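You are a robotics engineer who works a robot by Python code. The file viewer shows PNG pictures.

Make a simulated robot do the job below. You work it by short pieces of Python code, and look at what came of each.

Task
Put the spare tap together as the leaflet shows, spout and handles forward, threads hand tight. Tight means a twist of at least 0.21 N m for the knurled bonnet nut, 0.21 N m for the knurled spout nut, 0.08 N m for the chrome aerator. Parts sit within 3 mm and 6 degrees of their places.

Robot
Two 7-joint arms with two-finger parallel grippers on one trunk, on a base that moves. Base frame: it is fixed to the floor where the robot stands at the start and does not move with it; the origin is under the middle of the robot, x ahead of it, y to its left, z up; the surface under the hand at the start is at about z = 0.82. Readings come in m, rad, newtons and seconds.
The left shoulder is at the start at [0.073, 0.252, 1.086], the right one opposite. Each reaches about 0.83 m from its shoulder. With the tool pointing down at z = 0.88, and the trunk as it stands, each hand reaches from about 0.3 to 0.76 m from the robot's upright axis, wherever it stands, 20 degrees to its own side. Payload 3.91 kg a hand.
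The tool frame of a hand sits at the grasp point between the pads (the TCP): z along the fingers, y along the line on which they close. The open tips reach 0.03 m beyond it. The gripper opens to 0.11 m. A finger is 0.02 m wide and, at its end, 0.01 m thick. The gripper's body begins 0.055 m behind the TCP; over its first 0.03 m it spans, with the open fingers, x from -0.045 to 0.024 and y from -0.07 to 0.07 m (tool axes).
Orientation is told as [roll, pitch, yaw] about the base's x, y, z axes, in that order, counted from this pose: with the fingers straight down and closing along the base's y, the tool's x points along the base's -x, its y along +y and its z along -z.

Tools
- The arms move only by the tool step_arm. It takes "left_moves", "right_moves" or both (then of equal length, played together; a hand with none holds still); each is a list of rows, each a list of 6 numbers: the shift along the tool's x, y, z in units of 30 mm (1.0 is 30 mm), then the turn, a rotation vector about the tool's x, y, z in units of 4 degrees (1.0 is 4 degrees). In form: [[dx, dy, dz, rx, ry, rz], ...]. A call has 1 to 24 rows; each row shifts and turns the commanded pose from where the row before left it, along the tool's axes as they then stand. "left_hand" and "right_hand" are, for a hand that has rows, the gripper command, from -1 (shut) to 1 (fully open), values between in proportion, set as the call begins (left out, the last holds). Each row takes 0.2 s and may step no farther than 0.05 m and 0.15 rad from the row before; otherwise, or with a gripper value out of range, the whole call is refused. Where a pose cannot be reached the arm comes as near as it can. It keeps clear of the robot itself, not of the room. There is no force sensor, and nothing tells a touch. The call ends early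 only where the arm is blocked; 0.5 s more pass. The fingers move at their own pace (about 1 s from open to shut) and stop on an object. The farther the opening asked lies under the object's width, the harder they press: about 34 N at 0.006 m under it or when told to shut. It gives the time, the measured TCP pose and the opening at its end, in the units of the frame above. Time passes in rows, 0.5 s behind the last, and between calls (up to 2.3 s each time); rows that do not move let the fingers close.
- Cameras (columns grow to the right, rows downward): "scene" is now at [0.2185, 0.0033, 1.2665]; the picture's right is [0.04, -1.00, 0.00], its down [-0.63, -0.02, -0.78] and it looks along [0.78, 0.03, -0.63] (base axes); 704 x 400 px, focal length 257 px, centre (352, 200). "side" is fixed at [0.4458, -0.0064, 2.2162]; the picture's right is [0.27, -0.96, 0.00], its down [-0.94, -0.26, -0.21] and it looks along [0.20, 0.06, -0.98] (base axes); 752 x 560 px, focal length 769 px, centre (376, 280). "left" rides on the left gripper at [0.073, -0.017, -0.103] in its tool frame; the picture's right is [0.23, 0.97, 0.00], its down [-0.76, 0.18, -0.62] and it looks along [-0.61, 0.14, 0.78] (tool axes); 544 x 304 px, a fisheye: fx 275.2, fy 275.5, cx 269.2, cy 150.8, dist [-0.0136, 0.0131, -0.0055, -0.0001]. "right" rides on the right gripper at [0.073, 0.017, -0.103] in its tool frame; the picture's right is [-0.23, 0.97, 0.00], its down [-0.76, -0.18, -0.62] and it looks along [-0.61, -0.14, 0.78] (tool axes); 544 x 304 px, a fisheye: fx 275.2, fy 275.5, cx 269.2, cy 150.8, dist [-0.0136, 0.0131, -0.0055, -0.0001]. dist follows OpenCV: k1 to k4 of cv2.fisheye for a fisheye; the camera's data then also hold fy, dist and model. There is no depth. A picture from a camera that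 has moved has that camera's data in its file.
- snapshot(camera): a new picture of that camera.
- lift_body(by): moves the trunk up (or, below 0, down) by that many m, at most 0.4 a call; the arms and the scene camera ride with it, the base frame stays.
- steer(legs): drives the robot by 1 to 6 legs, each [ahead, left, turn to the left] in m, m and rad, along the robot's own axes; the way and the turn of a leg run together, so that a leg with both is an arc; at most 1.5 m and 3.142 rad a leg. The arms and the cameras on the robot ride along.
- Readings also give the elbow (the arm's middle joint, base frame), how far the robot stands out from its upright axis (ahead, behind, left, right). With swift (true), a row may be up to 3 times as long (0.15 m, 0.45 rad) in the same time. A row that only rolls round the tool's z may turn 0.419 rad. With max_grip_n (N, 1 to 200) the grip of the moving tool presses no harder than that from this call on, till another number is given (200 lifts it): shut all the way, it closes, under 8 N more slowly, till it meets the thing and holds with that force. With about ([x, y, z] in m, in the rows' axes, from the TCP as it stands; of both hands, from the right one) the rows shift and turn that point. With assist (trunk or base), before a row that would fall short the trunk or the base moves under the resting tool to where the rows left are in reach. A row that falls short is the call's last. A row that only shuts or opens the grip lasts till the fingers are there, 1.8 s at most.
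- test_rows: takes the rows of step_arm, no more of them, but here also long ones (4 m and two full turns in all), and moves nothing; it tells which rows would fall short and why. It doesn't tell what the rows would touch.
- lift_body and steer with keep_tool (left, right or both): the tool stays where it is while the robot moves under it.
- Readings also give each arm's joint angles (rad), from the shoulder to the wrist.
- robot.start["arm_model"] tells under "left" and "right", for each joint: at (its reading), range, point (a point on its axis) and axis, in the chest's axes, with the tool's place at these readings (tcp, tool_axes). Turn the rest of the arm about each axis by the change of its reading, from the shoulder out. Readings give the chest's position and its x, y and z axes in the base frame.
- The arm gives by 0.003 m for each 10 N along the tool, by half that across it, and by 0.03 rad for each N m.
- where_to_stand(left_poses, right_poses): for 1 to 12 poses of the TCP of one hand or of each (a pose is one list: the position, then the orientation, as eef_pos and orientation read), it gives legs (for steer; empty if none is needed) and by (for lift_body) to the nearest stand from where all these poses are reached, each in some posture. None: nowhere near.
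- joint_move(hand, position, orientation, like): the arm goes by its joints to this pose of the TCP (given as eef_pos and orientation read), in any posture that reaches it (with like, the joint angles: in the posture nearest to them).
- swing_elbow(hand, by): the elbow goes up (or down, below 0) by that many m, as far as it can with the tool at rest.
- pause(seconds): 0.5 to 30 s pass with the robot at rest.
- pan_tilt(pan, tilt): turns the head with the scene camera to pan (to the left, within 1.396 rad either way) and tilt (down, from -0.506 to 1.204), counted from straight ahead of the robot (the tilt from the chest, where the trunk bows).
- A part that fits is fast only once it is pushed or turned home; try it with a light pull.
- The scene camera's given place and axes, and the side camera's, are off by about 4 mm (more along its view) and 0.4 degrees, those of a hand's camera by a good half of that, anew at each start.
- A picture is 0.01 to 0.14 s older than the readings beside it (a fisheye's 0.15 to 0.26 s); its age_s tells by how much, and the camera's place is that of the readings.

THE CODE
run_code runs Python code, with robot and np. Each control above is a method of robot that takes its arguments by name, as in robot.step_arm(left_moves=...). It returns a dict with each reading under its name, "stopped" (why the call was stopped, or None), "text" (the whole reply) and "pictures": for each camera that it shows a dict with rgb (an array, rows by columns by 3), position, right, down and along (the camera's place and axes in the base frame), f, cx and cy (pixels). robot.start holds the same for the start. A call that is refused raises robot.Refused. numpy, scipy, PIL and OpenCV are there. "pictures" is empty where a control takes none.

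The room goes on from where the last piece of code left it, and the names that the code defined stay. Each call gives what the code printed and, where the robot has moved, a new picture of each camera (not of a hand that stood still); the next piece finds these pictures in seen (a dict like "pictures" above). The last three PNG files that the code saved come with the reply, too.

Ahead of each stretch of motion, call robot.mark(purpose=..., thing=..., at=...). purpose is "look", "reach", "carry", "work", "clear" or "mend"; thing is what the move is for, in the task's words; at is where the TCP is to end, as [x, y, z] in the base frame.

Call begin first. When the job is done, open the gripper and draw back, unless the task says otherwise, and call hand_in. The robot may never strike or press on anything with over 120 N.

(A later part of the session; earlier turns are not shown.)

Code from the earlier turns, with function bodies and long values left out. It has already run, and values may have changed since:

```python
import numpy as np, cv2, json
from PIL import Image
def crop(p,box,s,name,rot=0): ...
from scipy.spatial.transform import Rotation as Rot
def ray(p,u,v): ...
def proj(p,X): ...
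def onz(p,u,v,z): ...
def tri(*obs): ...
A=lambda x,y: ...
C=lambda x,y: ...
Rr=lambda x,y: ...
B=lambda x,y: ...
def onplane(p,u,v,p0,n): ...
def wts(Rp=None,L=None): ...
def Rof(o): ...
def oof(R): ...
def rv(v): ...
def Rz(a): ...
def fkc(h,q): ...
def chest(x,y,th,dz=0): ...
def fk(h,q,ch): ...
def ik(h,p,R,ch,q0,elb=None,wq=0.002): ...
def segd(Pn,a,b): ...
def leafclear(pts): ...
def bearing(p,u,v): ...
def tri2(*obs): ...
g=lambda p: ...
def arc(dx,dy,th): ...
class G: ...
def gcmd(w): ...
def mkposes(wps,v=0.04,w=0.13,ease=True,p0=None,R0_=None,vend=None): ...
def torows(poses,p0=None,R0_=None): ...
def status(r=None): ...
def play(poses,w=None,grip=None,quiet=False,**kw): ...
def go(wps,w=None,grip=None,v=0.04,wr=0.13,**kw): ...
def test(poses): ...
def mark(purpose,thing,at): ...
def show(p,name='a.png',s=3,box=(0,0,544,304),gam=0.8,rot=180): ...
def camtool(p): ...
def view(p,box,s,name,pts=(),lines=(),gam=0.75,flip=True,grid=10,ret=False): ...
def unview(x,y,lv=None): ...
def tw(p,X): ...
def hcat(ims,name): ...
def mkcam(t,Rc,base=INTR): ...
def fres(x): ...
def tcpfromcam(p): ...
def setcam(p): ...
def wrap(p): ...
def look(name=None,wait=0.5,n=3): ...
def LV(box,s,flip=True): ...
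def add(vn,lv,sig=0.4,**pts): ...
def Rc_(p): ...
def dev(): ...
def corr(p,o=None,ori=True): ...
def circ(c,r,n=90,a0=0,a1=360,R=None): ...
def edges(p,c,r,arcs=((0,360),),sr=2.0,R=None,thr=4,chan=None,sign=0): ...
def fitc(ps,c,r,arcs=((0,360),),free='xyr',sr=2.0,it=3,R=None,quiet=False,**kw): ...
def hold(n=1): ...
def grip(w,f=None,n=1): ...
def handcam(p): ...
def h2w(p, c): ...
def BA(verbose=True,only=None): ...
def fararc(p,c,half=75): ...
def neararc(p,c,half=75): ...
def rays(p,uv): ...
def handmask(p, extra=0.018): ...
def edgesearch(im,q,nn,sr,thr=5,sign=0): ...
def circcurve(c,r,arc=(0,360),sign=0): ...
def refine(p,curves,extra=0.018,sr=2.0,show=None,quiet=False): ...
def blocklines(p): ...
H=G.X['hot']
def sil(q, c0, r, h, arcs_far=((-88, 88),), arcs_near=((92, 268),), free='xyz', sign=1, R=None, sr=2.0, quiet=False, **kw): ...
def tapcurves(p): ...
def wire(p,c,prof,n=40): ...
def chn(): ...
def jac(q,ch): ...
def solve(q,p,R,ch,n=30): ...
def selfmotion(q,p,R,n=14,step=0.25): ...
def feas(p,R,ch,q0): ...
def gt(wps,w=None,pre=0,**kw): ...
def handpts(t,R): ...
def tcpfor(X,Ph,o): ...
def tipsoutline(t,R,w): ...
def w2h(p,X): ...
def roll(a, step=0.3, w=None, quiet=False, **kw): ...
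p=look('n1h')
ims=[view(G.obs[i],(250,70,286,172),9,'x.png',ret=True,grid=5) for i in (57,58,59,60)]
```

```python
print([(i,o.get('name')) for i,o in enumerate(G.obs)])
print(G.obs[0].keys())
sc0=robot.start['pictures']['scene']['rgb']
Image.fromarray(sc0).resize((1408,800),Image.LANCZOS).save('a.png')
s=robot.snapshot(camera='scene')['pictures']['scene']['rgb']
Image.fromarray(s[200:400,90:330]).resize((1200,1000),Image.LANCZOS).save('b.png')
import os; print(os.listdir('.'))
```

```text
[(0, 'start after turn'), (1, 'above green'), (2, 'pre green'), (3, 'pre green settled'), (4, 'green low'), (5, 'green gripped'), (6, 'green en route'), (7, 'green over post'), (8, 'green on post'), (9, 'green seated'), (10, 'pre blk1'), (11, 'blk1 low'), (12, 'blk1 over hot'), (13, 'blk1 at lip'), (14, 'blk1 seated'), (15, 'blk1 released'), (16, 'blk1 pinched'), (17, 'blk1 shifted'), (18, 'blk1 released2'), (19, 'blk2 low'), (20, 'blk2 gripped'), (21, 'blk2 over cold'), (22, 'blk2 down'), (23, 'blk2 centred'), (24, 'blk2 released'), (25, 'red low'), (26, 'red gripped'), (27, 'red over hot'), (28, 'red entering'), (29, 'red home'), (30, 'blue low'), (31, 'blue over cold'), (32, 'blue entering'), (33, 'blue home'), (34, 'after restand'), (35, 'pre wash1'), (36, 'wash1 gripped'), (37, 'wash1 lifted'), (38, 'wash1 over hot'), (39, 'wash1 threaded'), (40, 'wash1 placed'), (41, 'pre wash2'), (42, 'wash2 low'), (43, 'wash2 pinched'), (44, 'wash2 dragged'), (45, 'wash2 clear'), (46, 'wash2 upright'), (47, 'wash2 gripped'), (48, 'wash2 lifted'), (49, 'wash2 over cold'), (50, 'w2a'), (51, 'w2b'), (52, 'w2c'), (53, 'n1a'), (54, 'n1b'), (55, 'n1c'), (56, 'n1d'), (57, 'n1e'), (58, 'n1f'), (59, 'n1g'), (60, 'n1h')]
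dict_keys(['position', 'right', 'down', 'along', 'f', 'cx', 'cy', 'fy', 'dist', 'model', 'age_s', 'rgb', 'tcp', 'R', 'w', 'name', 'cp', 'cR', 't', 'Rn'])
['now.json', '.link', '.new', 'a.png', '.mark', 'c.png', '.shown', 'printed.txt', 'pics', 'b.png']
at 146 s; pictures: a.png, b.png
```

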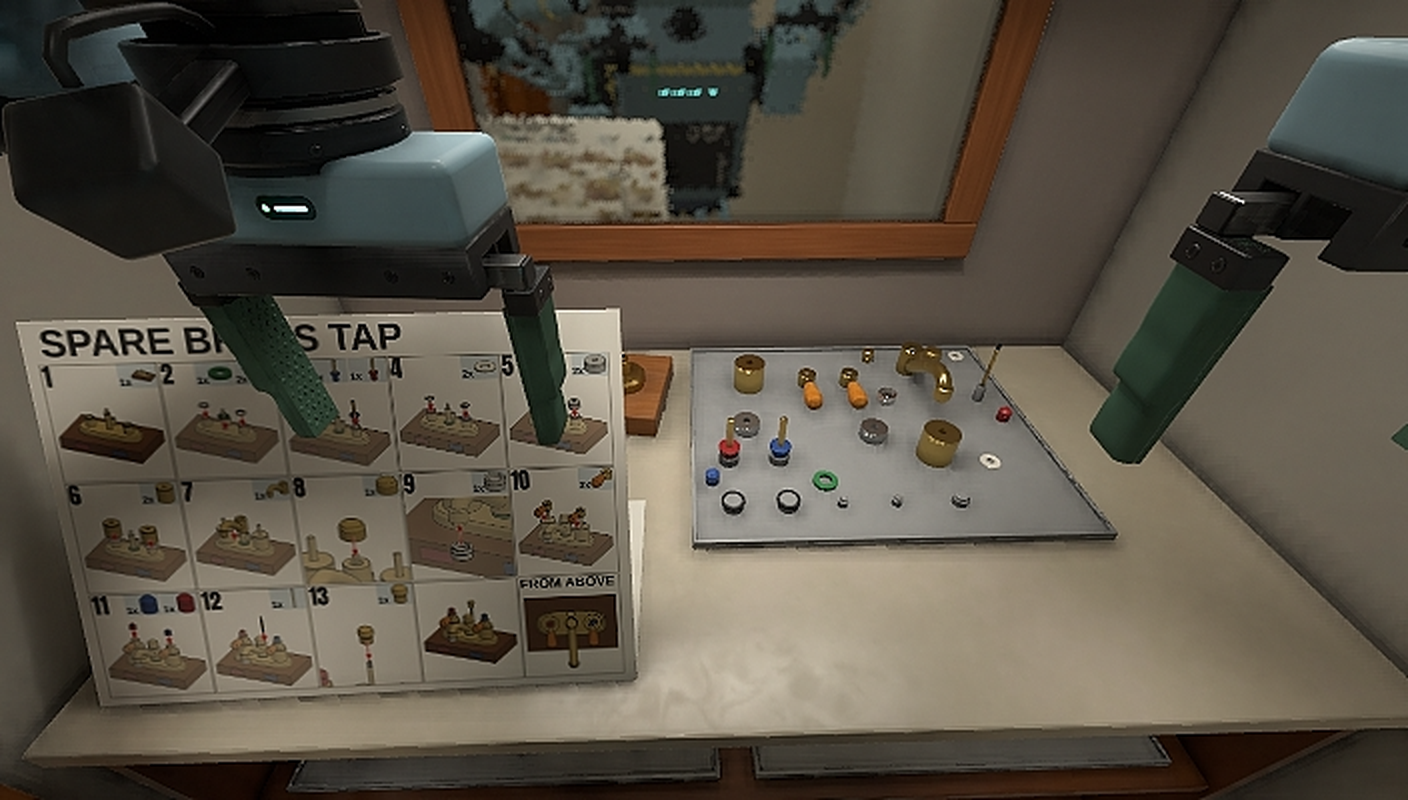

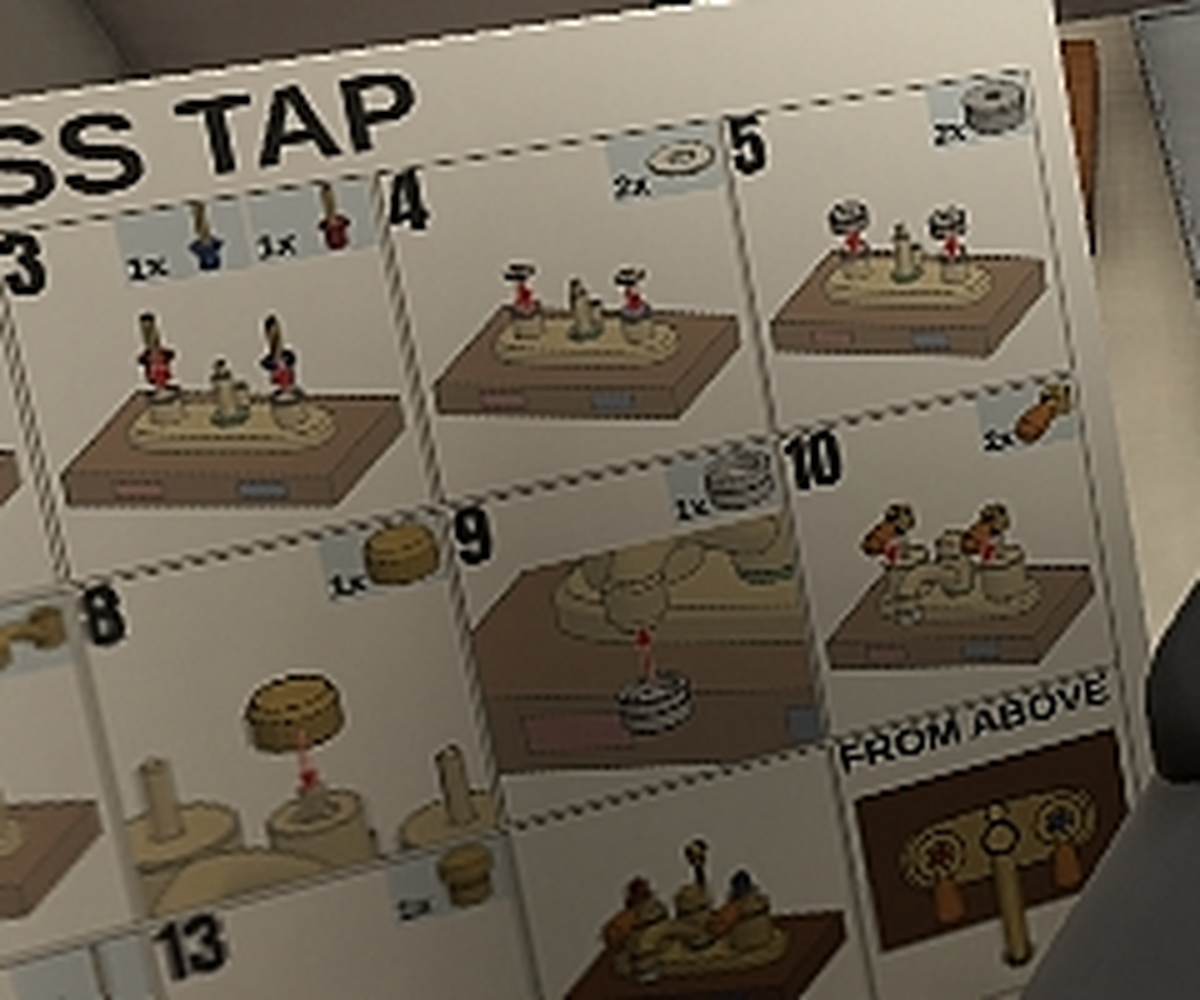

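```python
def roll(a,step=0.3,w=None,quiet=False,pre=0,post=0,**kw):
    n=int(np.ceil(abs(a)/step-1e-9))
    rows=[[0,0,0,0,0,0]]*pre+[[0,0,0,0,0,float(np.degrees(a/n)/4)] for _ in range(n)]+[[0,0,0,0,0,0]]*post
    args=dict(right_moves=rows,**kw)
    if w is not None: args['right_hand']=gcmd(w)
    r=robot.step_arm(**args)
    G.r=r
    G.R=G.R@Rot.from_rotvec([0,0,a]).as_matrix()
    if r['stopped']: print('STOPPED',r['stopped'],r['text'][:600])
    if not quiet: status()
    return r
r=roll(-3.1,0.39,w=0.040,pre=1)
p=look('n1i')
refine(p,tapcurves(p),extra=0.02)
print(G.p,p['t'],p['tr'])
ims=[view(G.obs[i],(230,60,306,172),8,'x.png',ret=True,grid=5) for i in (57,-1)]
hcat(ims,'a.png')
```

```text
t 148.6 pos [0.7757 0.2365 0.9246] ori [0.001, -0.003, 0.952] w 0.0396 | err mm [ 0.1 -0.7  2.1] mrad [ 3. -1.  2.] 
   q [2.035, 0.752, -1.319, 1.075, -1.716, 1.717, -2.875] elb [0.6419, -0.0373, 1.0707] chest [0.1087, 0.018, 1.0943] 
obs 61 n1i tcp [0.7751 0.237  0.9223] ori [ 0.0009 -0.0015  0.9473] dev mm [-0.4 -0.2 -0.2] w 0.0396
  refine [ 1.5 -0.9 -0.1  0.  -0.8  0.3] n 83 med 0.13 bias [(0, 24, -0.08), (1, 28, 0.05), (2, 2, -0.19), (3, 12, 0.13), (6, 17, -0.14)]
[0.7756 0.2372 0.9225] [0.7751 0.237  0.9223] [0.7766 0.2361 0.9222]
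at 149 s; pictures: scene, right, side, a.png
```

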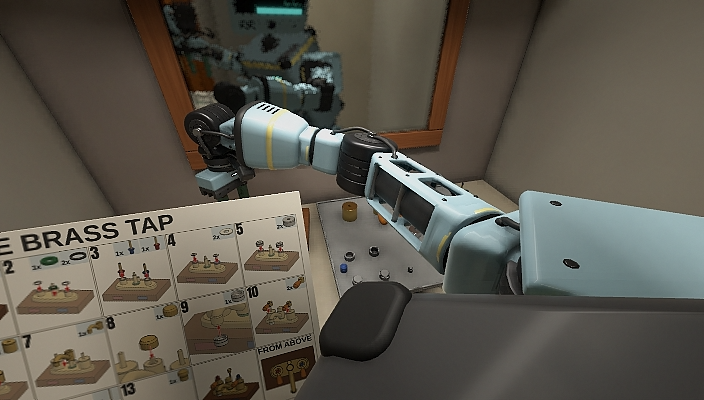

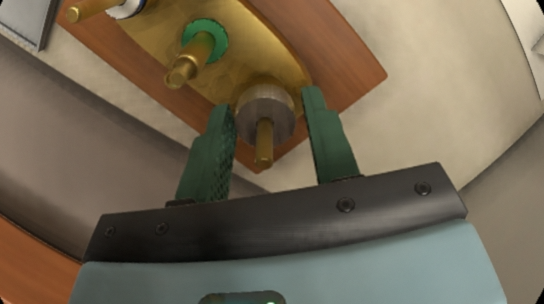

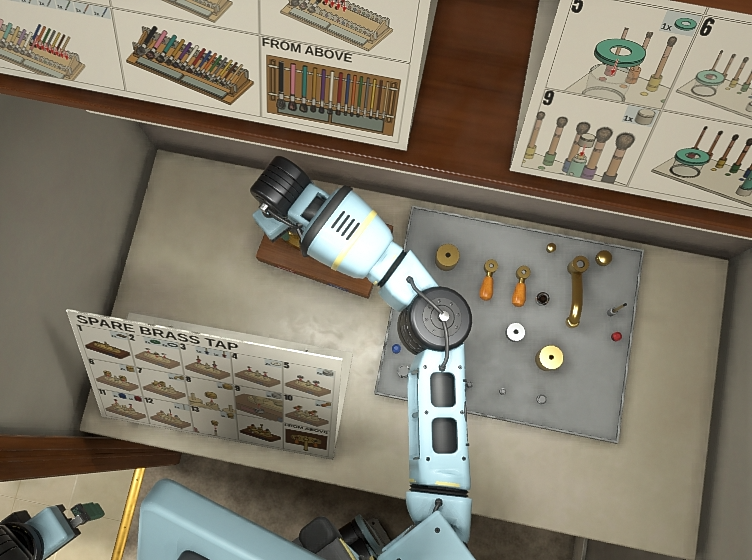

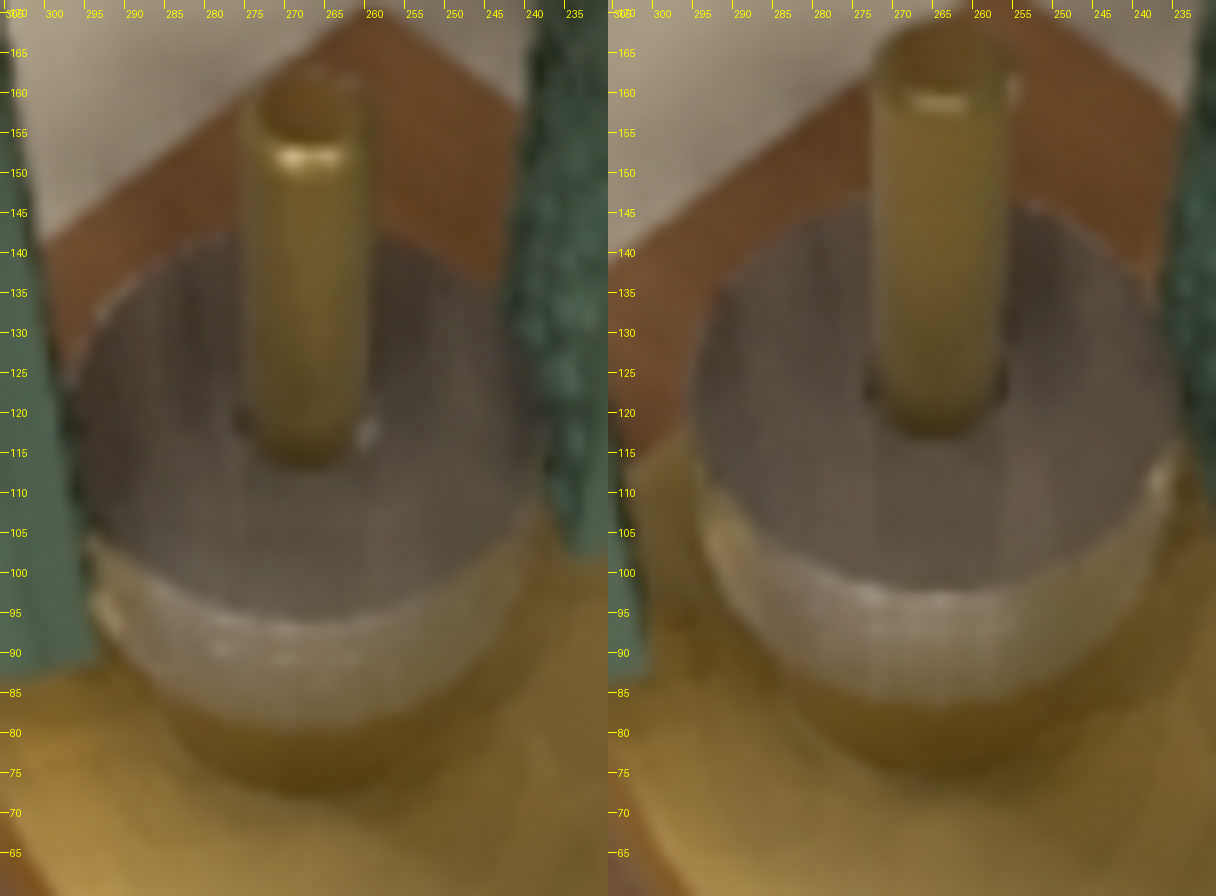

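```python
from scipy.optimize import brentq
def nutz(p,hl,edge,r=0.0160,zs=0.9368,rs=0.0033):
    A=onz(p,hl[0],hl[1],zs); d=A[:2]-np.array(p['position'])[:2]; d/=np.linalg.norm(d)
    c=A[:2]+rs*d
    f=lambda z: np.dot(onz(p,edge[0],edge[1],z)[:2]-c,d)+r
    return brentq(f,0.88,0.93),c
print(nutz(G.obs[57],(267.6,152.0),(267.3,93.7)))
print(nutz(G.obs[58],(267.8,152.2),(267.3,93.8)))
print(nutz(G.obs[61],(264.3,158.8),(265,97.6)))
p=G.obs[61]; hc=handcam(p)
print(sil(hc,np.array([0.0006,-0.001,-0.016]),0.0162,0.0154,arcs_far=((-88,-20),(20,88)),arcs_near=((110,250),),free='xyz'))
```

```text
(0.9053039947280714, array([0.7786, 0.2358]))
(0.9051865902565823, array([0.7788, 0.238 ]))
(0.9044945673627498, array([0.7789, 0.2364]))
  sil [ 0.0089 -0.0029 -0.0273] dia 32.40 h 15.40 n 9 med 0.14
[ 0.0089 -0.0029 -0.0273  0.0162  0.0154]
at 149 s; pictures: none, as the robot has not moved
```

```python
play([(G.p+[0.001,-0.0005,0],G.R)],w=0,grip=15,quiet=True)
if G.r['right_gripper' if 'right_gripper' in G.r else list(G.r.keys())[0]] is None: pass
print([k for k in G.r.keys()])
status()
```

```text
['stopped', 'text', 't', 'left_eef_pos', 'left_orientation', 'left_width', 'left_joint angles', 'left_elbow', 'right_eef_pos', 'right_orientation', 'right_width', 'right_joint angles', 'right_elbow', "right joints allow a turn about the tool's z of", 'trunk travel left (down, up)', 'robot x, y, heading', 'stands out', 'chest position', 'chest axes', 'head pan, tilt', 'pictures']
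t 149.9 pos [0.7775 0.2343 0.9251] ori [0.002, 0.0, 0.947] w 0.0319 | err mm [ 0.9 -2.4  2.6] mrad [ 1.  2. -3.] 
   q [2.035, 0.754, -1.319, 1.07, -1.716, 1.719, -2.876] elb [0.6419, -0.0373, 1.0707] chest [0.1084, 0.018, 1.0943]
at 150 s; pictures: scene, right, side
```

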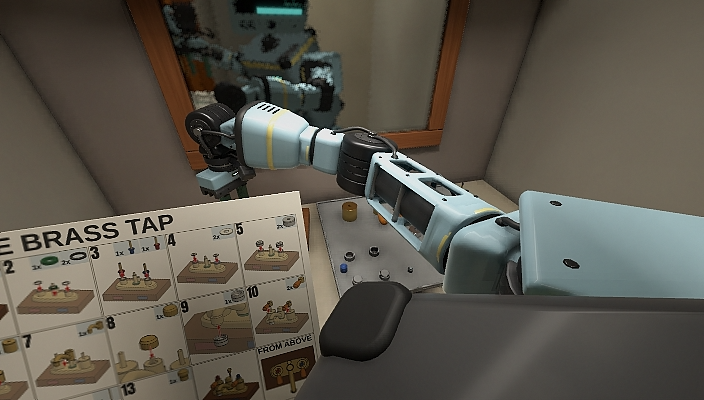

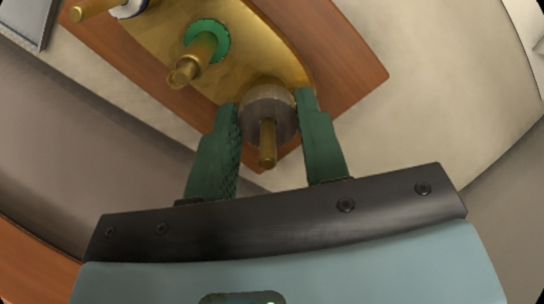

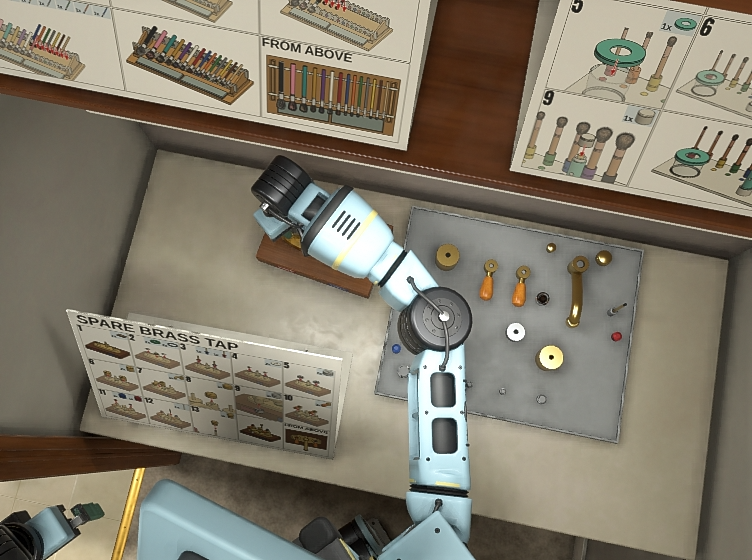

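```python
def lag():
    R=Rof(G.r['right_orientation']); 
    return (Rot.from_matrix(R@G.R.T).as_rotvec()*1000)
def stroke(a,n=3,lim=13,step=0.35):
    for i in range(n):
        roll(a/n,step,quiet=True)
        l=lag(); print('yaw %.2f lag'%oof(G.R)[2],np.round(l,1),'z %.4f'%G.r['right_eef_pos'][2],'w',G.r['right_width'],'j7',G.r['right_joint angles'][6])
        if l[2]>lim: return True
    return False
t=stroke(3.1)
p=look('n1j')
refine(p,tapcurves(p),extra=0.02)
print(G.p,p['t'],p['tr'],lag())
```

```text
yaw -0.08 lag [ 0.9 -1.1 -4.7] z 0.9239 w 0.0319 j7 -1.841
yaw -1.12 lag [ 4.9 -0.9 -3.3] z 0.9250 w 0.0318 j7 -0.815
yaw -2.15 lag [ 1.4 -3.3 -1. ] z 0.9240 w 0.0318 j7 0.213
obs 62 n1j tcp [0.7782 0.2365 0.9245] ori [ 0.0015  0.004  -2.1512] dev mm [ 1.6 -0.2  2. ] w 0.0318
  refine [-0.5  0.4 -0.2  0.2  0.4 -0.2] n 27 med 0.2 bias [(0, 25, 0.08), (3, 2, 0.5)]
[0.7766 0.2367 0.9225] [0.7782 0.2365 0.9245] [0.7777 0.2369 0.9243] [ 1.4143 -3.3166 -1.003 ]
at 154 s; pictures: scene, right, side
```

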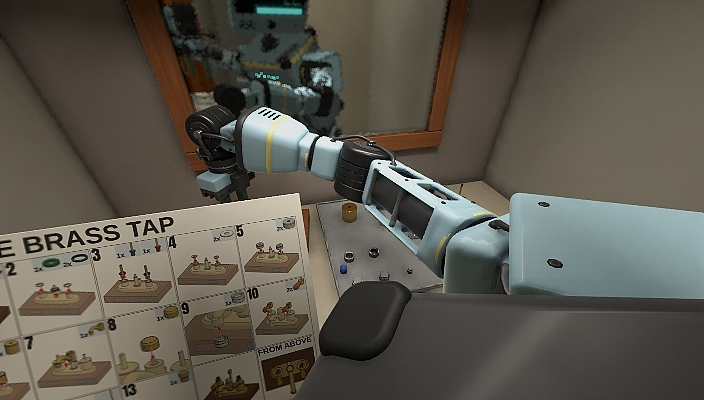

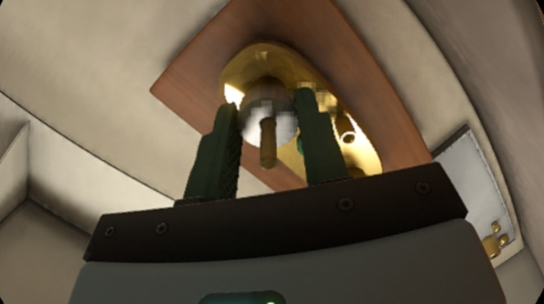

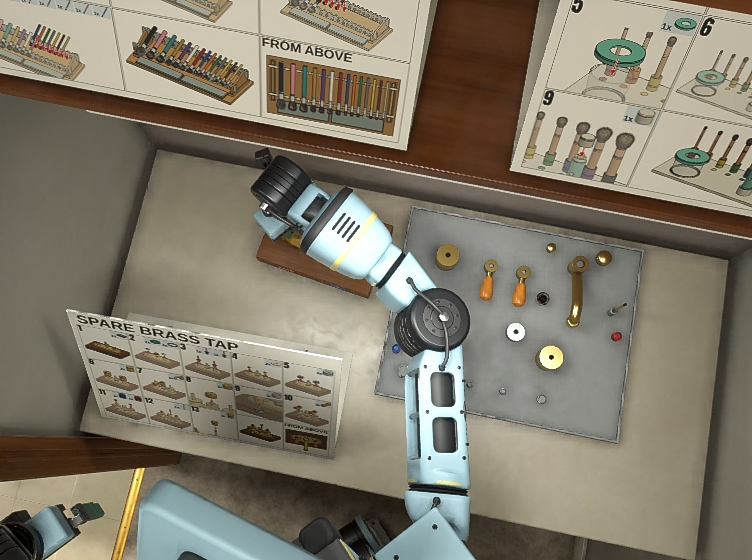

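```python
r=roll(-3.1,0.39,w=0.040,pre=1)
p=look('n1k')
refine(p,tapcurves(p),extra=0.02)
print(G.p,p['t'],p['tr'],lag())
ims=[view(G.obs[i],(230,60,306,175),8,'x.png',ret=True,grid=5) for i in (61,-1)]
hcat(ims,'a.png')
ims=[view(G.obs[i],(230,60,306,175),8,'x.png',ret=True,grid=5) for i in (60,62)]
hcat(ims,'b.png')
```

```text
t 156.2 pos [0.777  0.2365 0.924 ] ori [-0.002, -0.001, 0.954] w 0.0399 | err mm [ 0.4 -0.2  1.5] mrad [-0. -2.  4.] 
   q [2.021, 0.747, -1.312, 1.063, -1.724, 1.716, -2.883] elb [0.6411, -0.0399, 1.075] chest [0.1086, 0.018, 1.0972] 
obs 63 n1k tcp [0.7783 0.2358 0.9222] ori [-0.     -0.001   0.9524] dev mm [ 1.8 -0.9 -0.3] w 0.0399
  refine [-0.1 -0.4  0.2  0.6  0.4 -0.3] n 91 med 0.11 bias [(0, 25, -0.03), (1, 29, 0.05), (2, 3, -0.13), (3, 12, 0.04), (4, 4, -0.04), (6, 18, -0.1)]
[0.7766 0.2367 0.9225] [0.7783 0.2358 0.9222] [0.7782 0.2354 0.9224] [-0.1146 -3.6037  1.997 ]
at 157 s; pictures: scene, right, side, a.png, b.png
```

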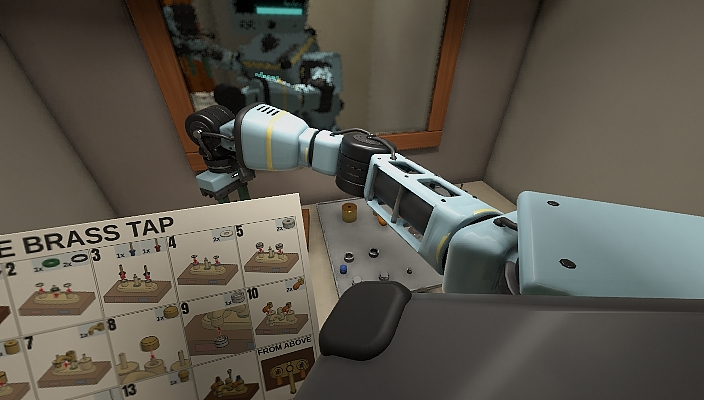

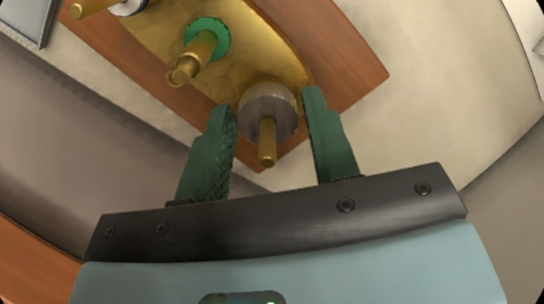

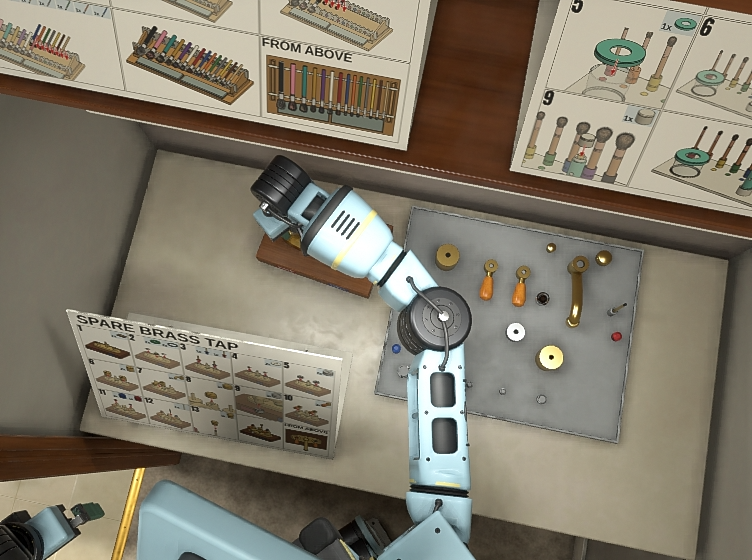

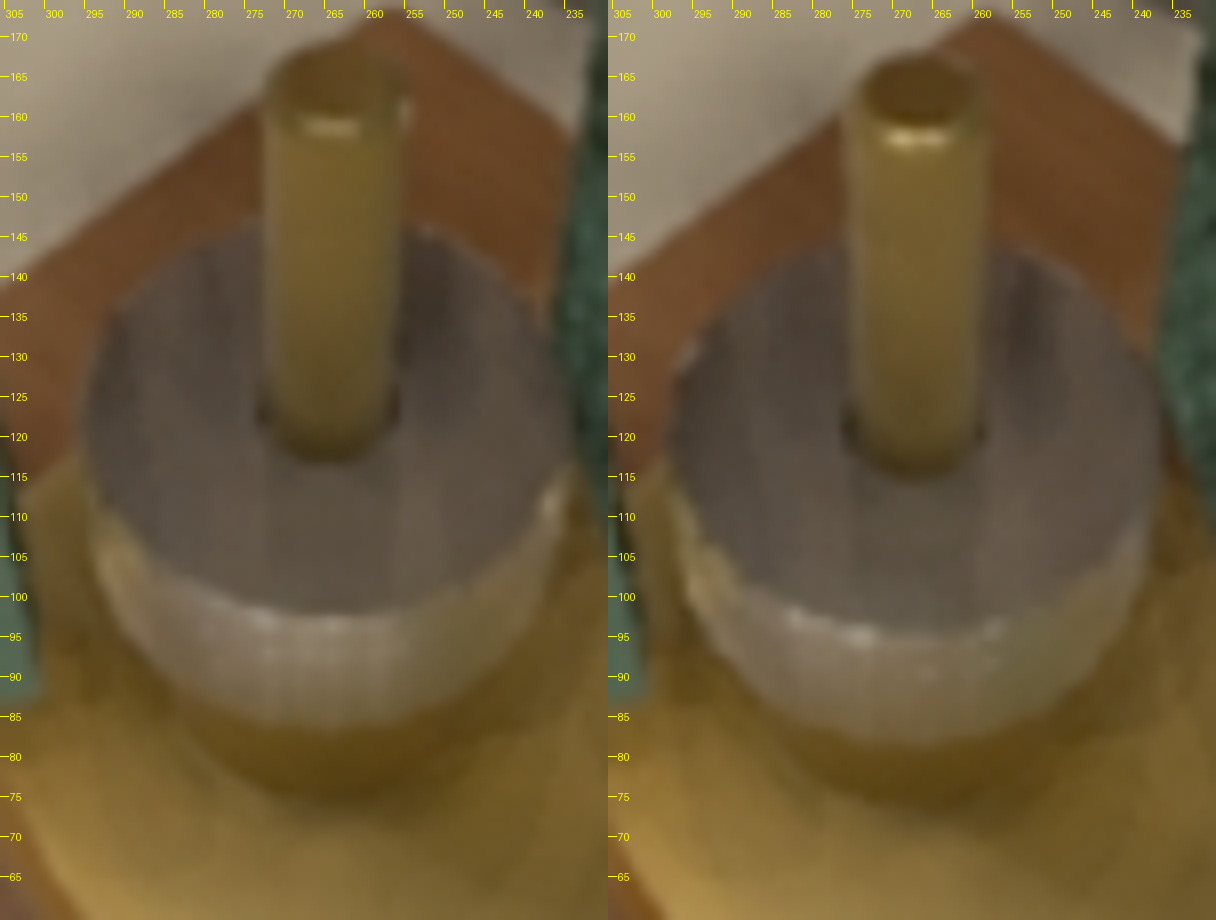

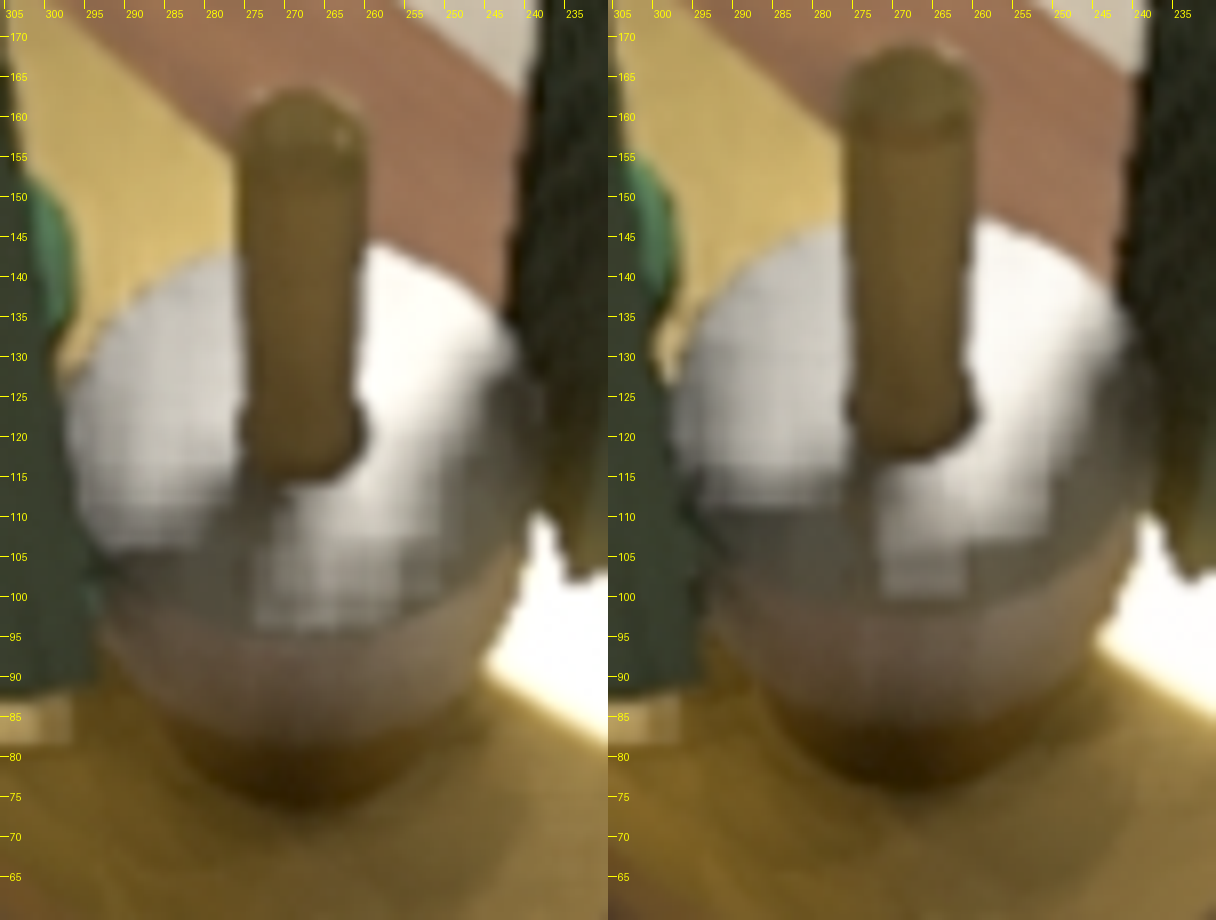

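```python
def gray(p): return p['rgb'].astype(float).mean(2)
def nutz_auto(p,C,zn=0.904,quiet=False):
    g_=gray(p)
    u,v=proj(p,np.array([C[0],C[1],0.9368]))
    u=int(round(u)); v=int(round(v))
    # highlight
    win=g_[v-10:v+2,u-6:u+7]
    pr=np.sort(win,axis=1)[:,-5:].mean(1)
    k=int(np.argmax(pr[1:-1]))+1; dv=0.5*(pr[k-1]-pr[k+1])/(pr[k-1]-2*pr[k]+pr[k+1])
    hv=v-10+k+dv
    row=win[k]-np.median(g_[v-14:v-10,u-6:u+7],axis=0); row=np.clip(row,0,None); hu=u-6+(row*np.arange(13)).sum()/row.sum()
    A=onz(p,hu,hv,0.9368); d=A[:2]-np.array(p['position'])[:2]; d/=np.linalg.norm(d); c=A[:2]+0.0033*d
    eu,ev=proj(p,np.r_[c-0.016*d,zn]); eu=int(round(eu)); ev0=int(round(ev))
    pr=g_[ev0-4:ev0+5,eu-5:eu+6].mean(1); gr=-(np.diff(pr))
    k=int(np.argmax(gr[1:-1]))+1; w_=np.clip(gr[k-1:k+2],0,None); ev=ev0-4+0.5+(w_*np.arange(k-1,k+2)).sum()/w_.sum()
    z,c=nutz(p,(hu,hv),(eu,ev))
    if not quiet: print('  nut top z %.5f  hl (%.1f,%.2f) edge %.2f'%(z,hu,hv,ev))
    return z
for i in (57,58,61,63): nutz_auto(G.obs[i],H)
def cycle(name,C,a=3.1,f=15,n=2,lim=8):
    roll(a/n,0.35,w=0,pre=1,quiet=True,max_grip_n=f)
    l=lag(); print('yaw %.2f lag'%oof(G.R)[2],np.round(l,1),'w',G.r['right_width'])
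    if l[2]>lim: return True
    return stroke(a*(n-1)/n,n-1,lim) if n>1 else False
t=cycle('n1l',H)
print('tight',t)
```

```text
nut top z 0.90567  hl (267.4,151.86) edge 93.89
  nut top z 0.90574  hl (267.2,152.20) edge 94.29
  nut top z 0.90466  hl (263.9,158.55) edge 97.50
  nut top z 0.90409  hl (267.4,157.05) edge 95.62
yaw -0.60 lag [-3.3 -1.3 -2. ] w 0.032
yaw -2.15 lag [-1.4 -0.3 -2. ] z 0.9236 w 0.032 j7 0.215
tight False
at 161 s; pictures: scene, right, side
```

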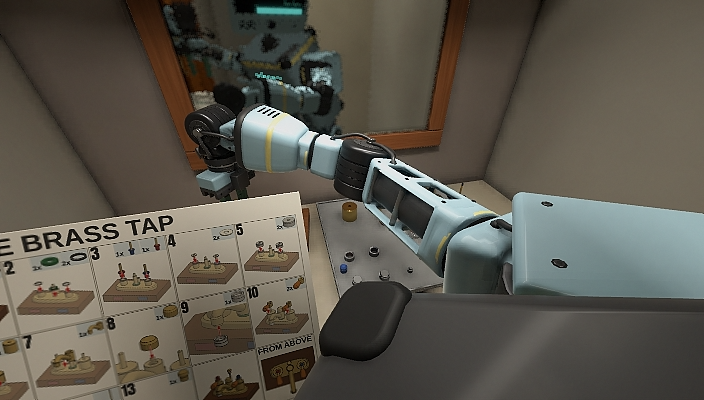

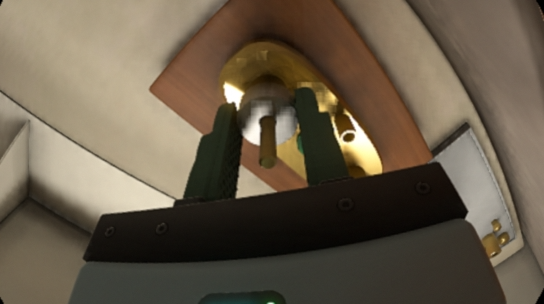

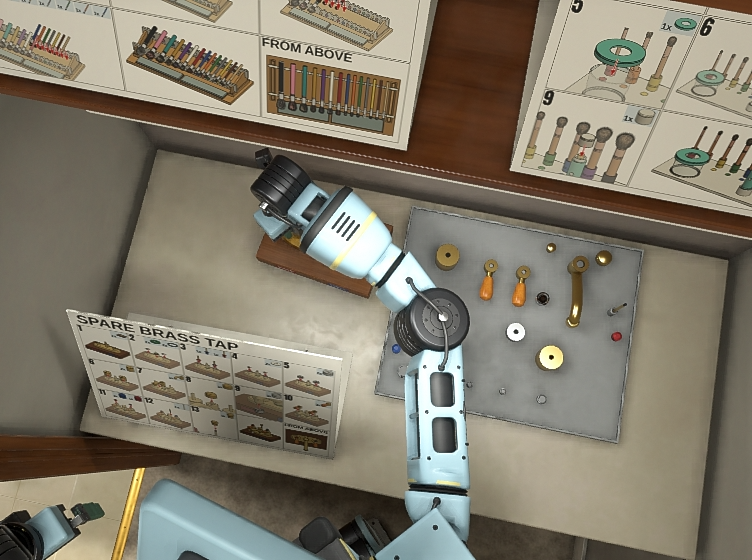

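```python
r=roll(-3.1,0.39,w=0.040,pre=1,quiet=True)
p=look('n1l')
refine(p,tapcurves(p),extra=0.02)
print(G.p,p['t'],p['tr'],lag())
nutz_auto(p,H)
ims=[view(G.obs[i],(230,60,306,175),8,'x.png',ret=True,grid=5) for i in (63,-1)]
hcat(ims,'a.png')
```

```text
obs 64 n1l tcp [0.7759 0.2353 0.9235] ori [ 0.0016 -0.0021  0.9489] dev mm [-0.6 -1.4  1. ] w 0.0398
  refine [ 0.9 -1.   0.3  0.5 -0.5 -0.1] n 74 med 0.11 bias [(0, 22, -0.03), (1, 29, 0.02), (2, 4, 0.1), (6, 19, -0.31)]
[0.7766 0.2367 0.9225] [0.7759 0.2353 0.9235] [0.7768 0.2343 0.9238] [ 4.4163 -0.7043 -1.996 ]
  nut top z 0.90387  hl (268.3,157.17) edge 96.28
at 164 s; pictures: scene, right, side, a.png
```

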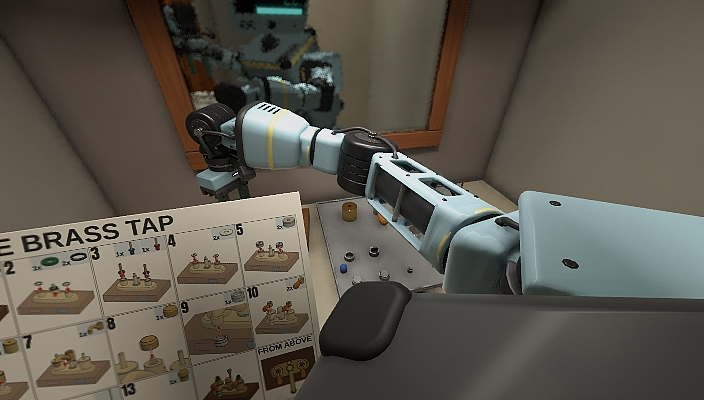

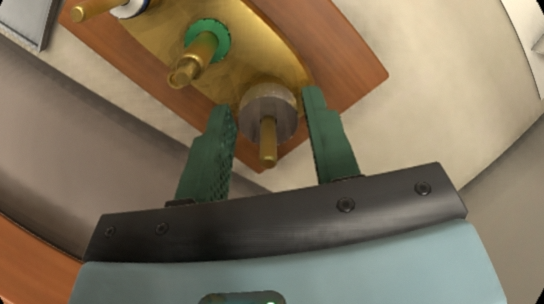

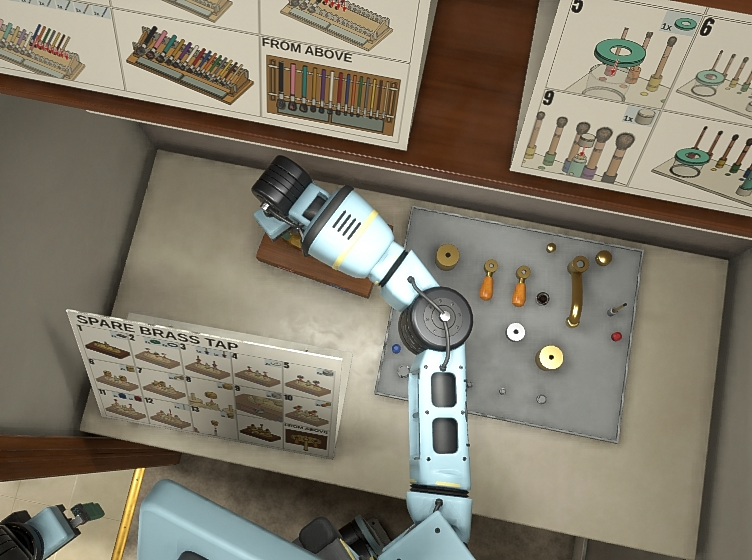

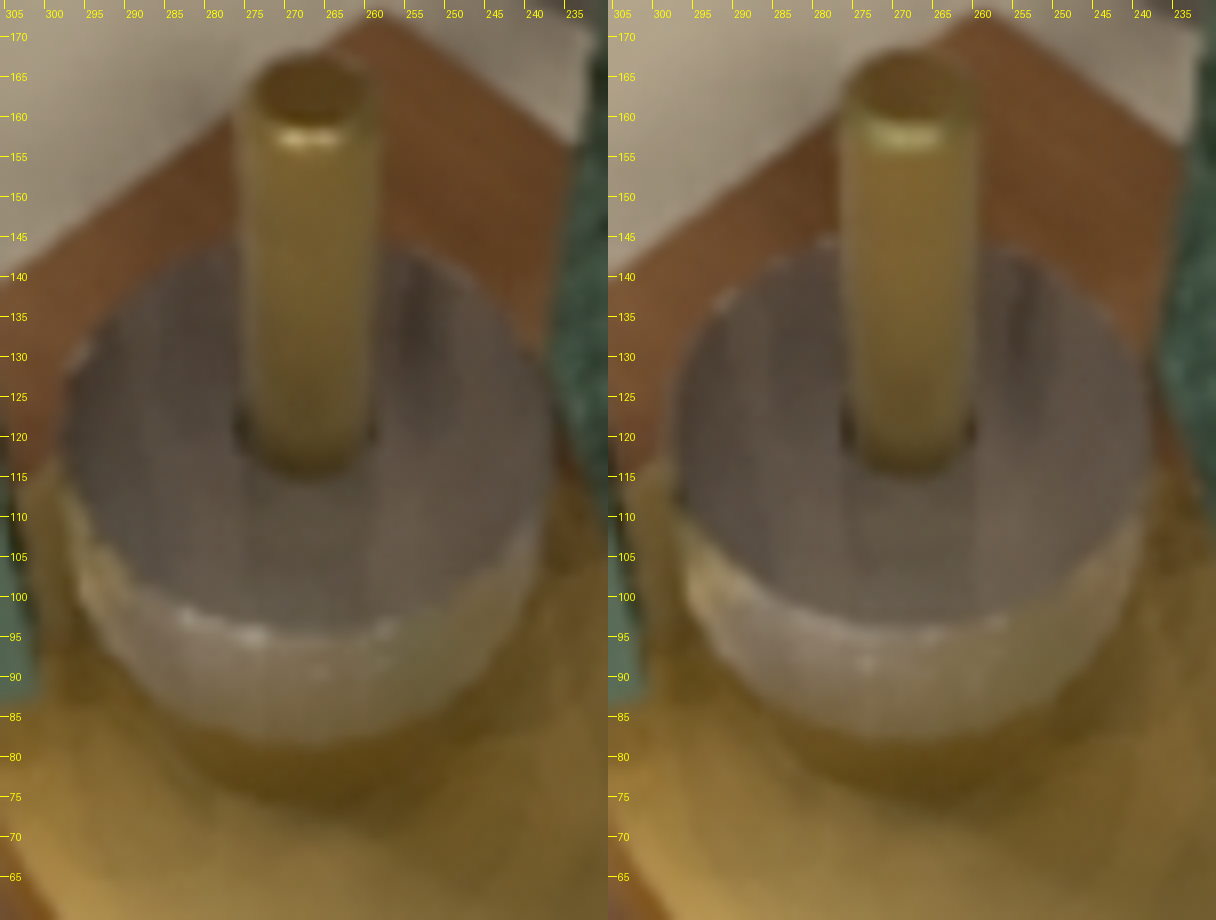

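```python
grip(0,15)
p0=G.p.copy()
play([(p0+[0,0,0.003],G.R)])
p=look('n1m')
refine(p,tapcurves(p),extra=0.02)
print(G.p,p['t'],p['tr'],lag())
nutz_auto(p,H)
ims=[view(G.obs[i],(230,60,306,175),8,'x.png',ret=True,grid=5) for i in (64,-1)]
hcat(ims,'a.png')
```

```text
t 165.2 pos [0.7774 0.2342 0.9246] ori [0.002, -0.004, 0.948] w 0.0326 | err mm [ 0.8 -2.5  2.1] mrad [ 4. -1. -2.] 
   q [2.03, 0.757, -1.318, 1.077, -1.716, 1.716, -2.873] elb [0.6432, -0.0404, 1.0753] chest [0.1085, 0.0178, 1.0961] 
t 165.6 pos [0.7774 0.2343 0.9246] ori [0.003, 0.0, 0.948] w 0.0326 | err mm [ 0.8 -2.4 -0.9] mrad [ 2.  2. -2.] 
   q [2.032, 0.756, -1.319, 1.077, -1.714, 1.717, -2.873] elb [0.6434, -0.0401, 1.0746] chest [0.1089, 0.0181, 1.096] 
obs 65 n1m tcp [0.7775 0.2358 0.9224] ori [ 0.0023 -0.001   0.9504] dev mm [ 1.  -0.9 -3.1] w 0.0326
  refine [ 0.1 -1.1 -0.6  0.6  0.5 -0.6] n 81 med 0.11 bias [(0, 22, -0.02), (1, 28, 0.09), (2, 2, -0.2), (3, 12, 0.06), (6, 17, -0.13)]
[0.7766 0.2367 0.9255] [0.7775 0.2358 0.9224] [0.7777 0.2348 0.9218] [ 1.1642  1.6262 -1.    ]
  nut top z 0.90385  hl (268.1,158.72) edge 96.77
at 166 s; pictures: scene, right, side, a.png
```

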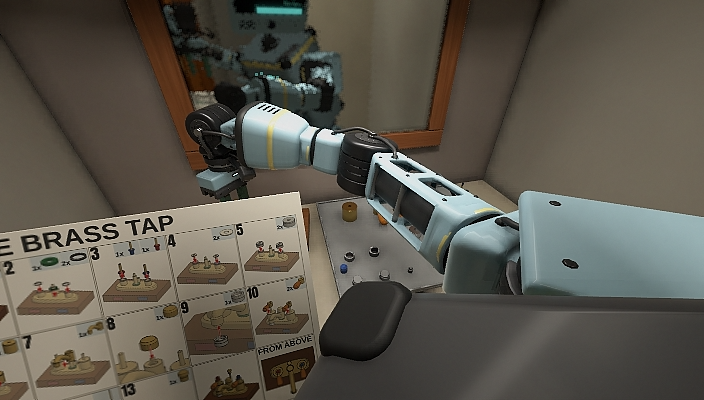

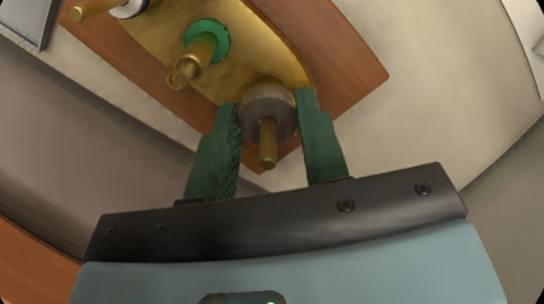

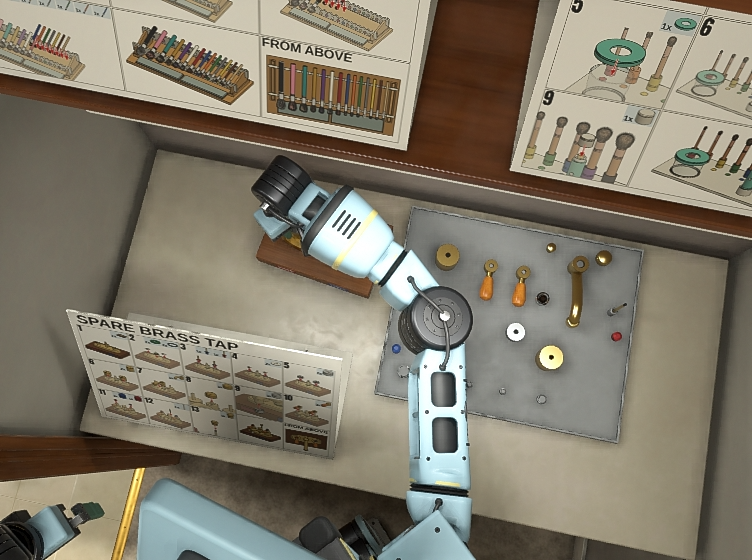

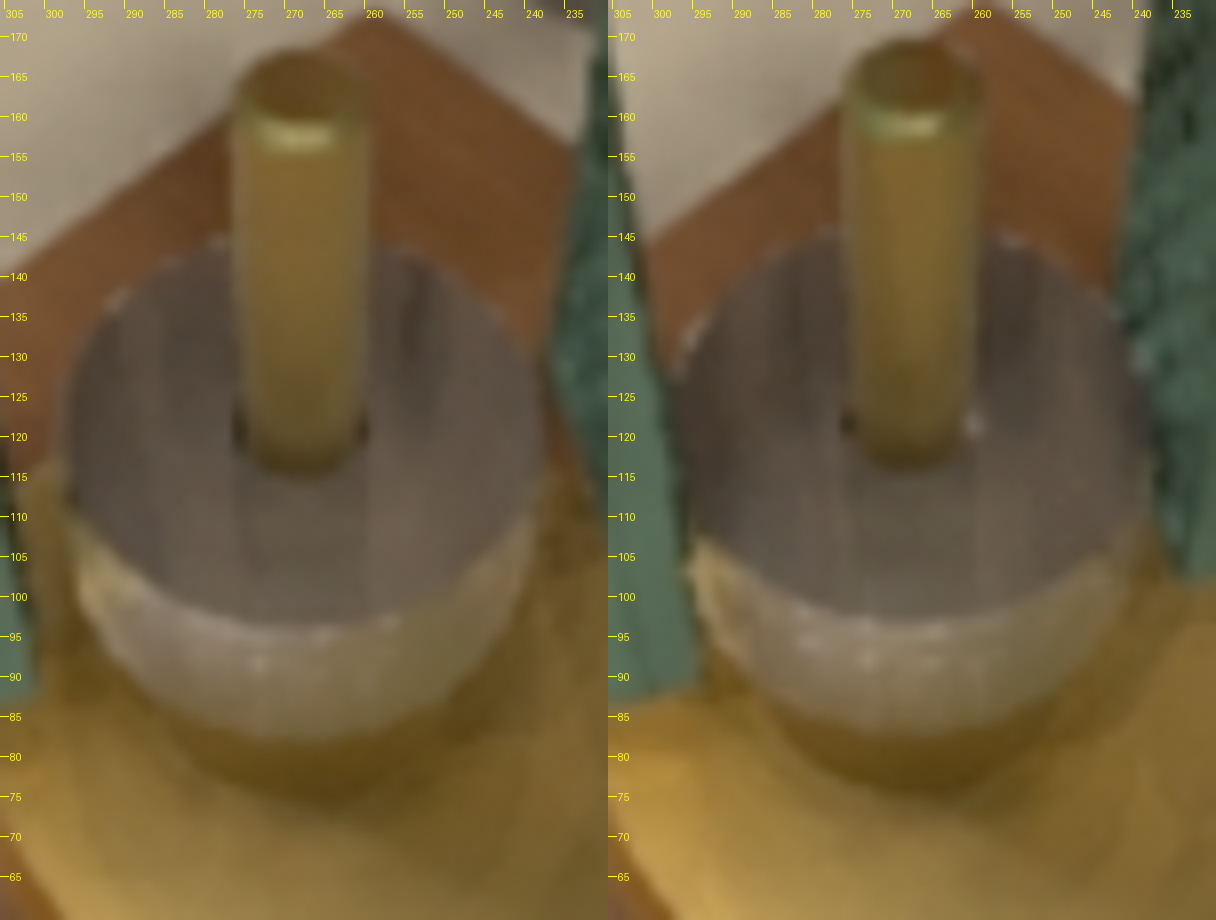

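```python
def inhand(p):
    g_=gray(p); pr=g_[88:104,262:274].mean(1); gr=-np.diff(pr); k=int(np.argmax(gr[1:-1]))+1; w_=np.clip(gr[k-1:k+2],0,None)
    return 88.5+(w_*np.arange(k-1,k+2)).sum()/w_.sum()
print(inhand(G.obs[-1]))
roll(1.0,0.25)
print(lag())
p=look('n1n')
refine(p,tapcurves(p),extra=0.02)
print(G.p,p['t'],p['tr'],lag(),inhand(p))
nutz_auto(p,H)
ims=[view(G.obs[i],(230,60,306,175),8,'x.png',ret=True,grid=5) for i in (65,-1)]
hcat(ims,'a.png')
```

```text
96.78881179531656
t 167.4 pos [0.7773 0.2351 0.9248] ori [-0.002, 0.006, -0.05] w 0.0325 | err mm [ 0.7 -1.6 -0.7] mrad [-2.  6.  0.] 
   q [2.014, 0.745, -1.279, 1.066, -1.74, 1.738, -1.88] elb [0.642, -0.0396, 1.0732] chest [0.1088, 0.0179, 1.0961] 
[-1.6976  6.0925  0.006 ]
obs 66 n1n tcp [0.7766 0.2357 0.925 ] ori [-0.0009  0.0048 -0.0501] dev mm [-0.  -1.  -0.5] w 0.0325
  refine [ 0.6 -0.4 -0.7  1.4  0.2  0.9] n 113 med 0.13 bias [(0, 29, -0.02), (1, 17, 0.05), (2, 37, 0.1), (3, 6, 0.07), (4, 13, -0.3), (5, 11, -0.26)]
[0.7766 0.2367 0.9255] [0.7766 0.2357 0.925 ] [0.7771 0.2353 0.9242] [-1.6976  6.0925  0.006 ] 94.73474801061008
  nut top z 0.90261  hl (266.8,156.13) edge 94.74
at 168 s; pictures: scene, right, side, a.png
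```

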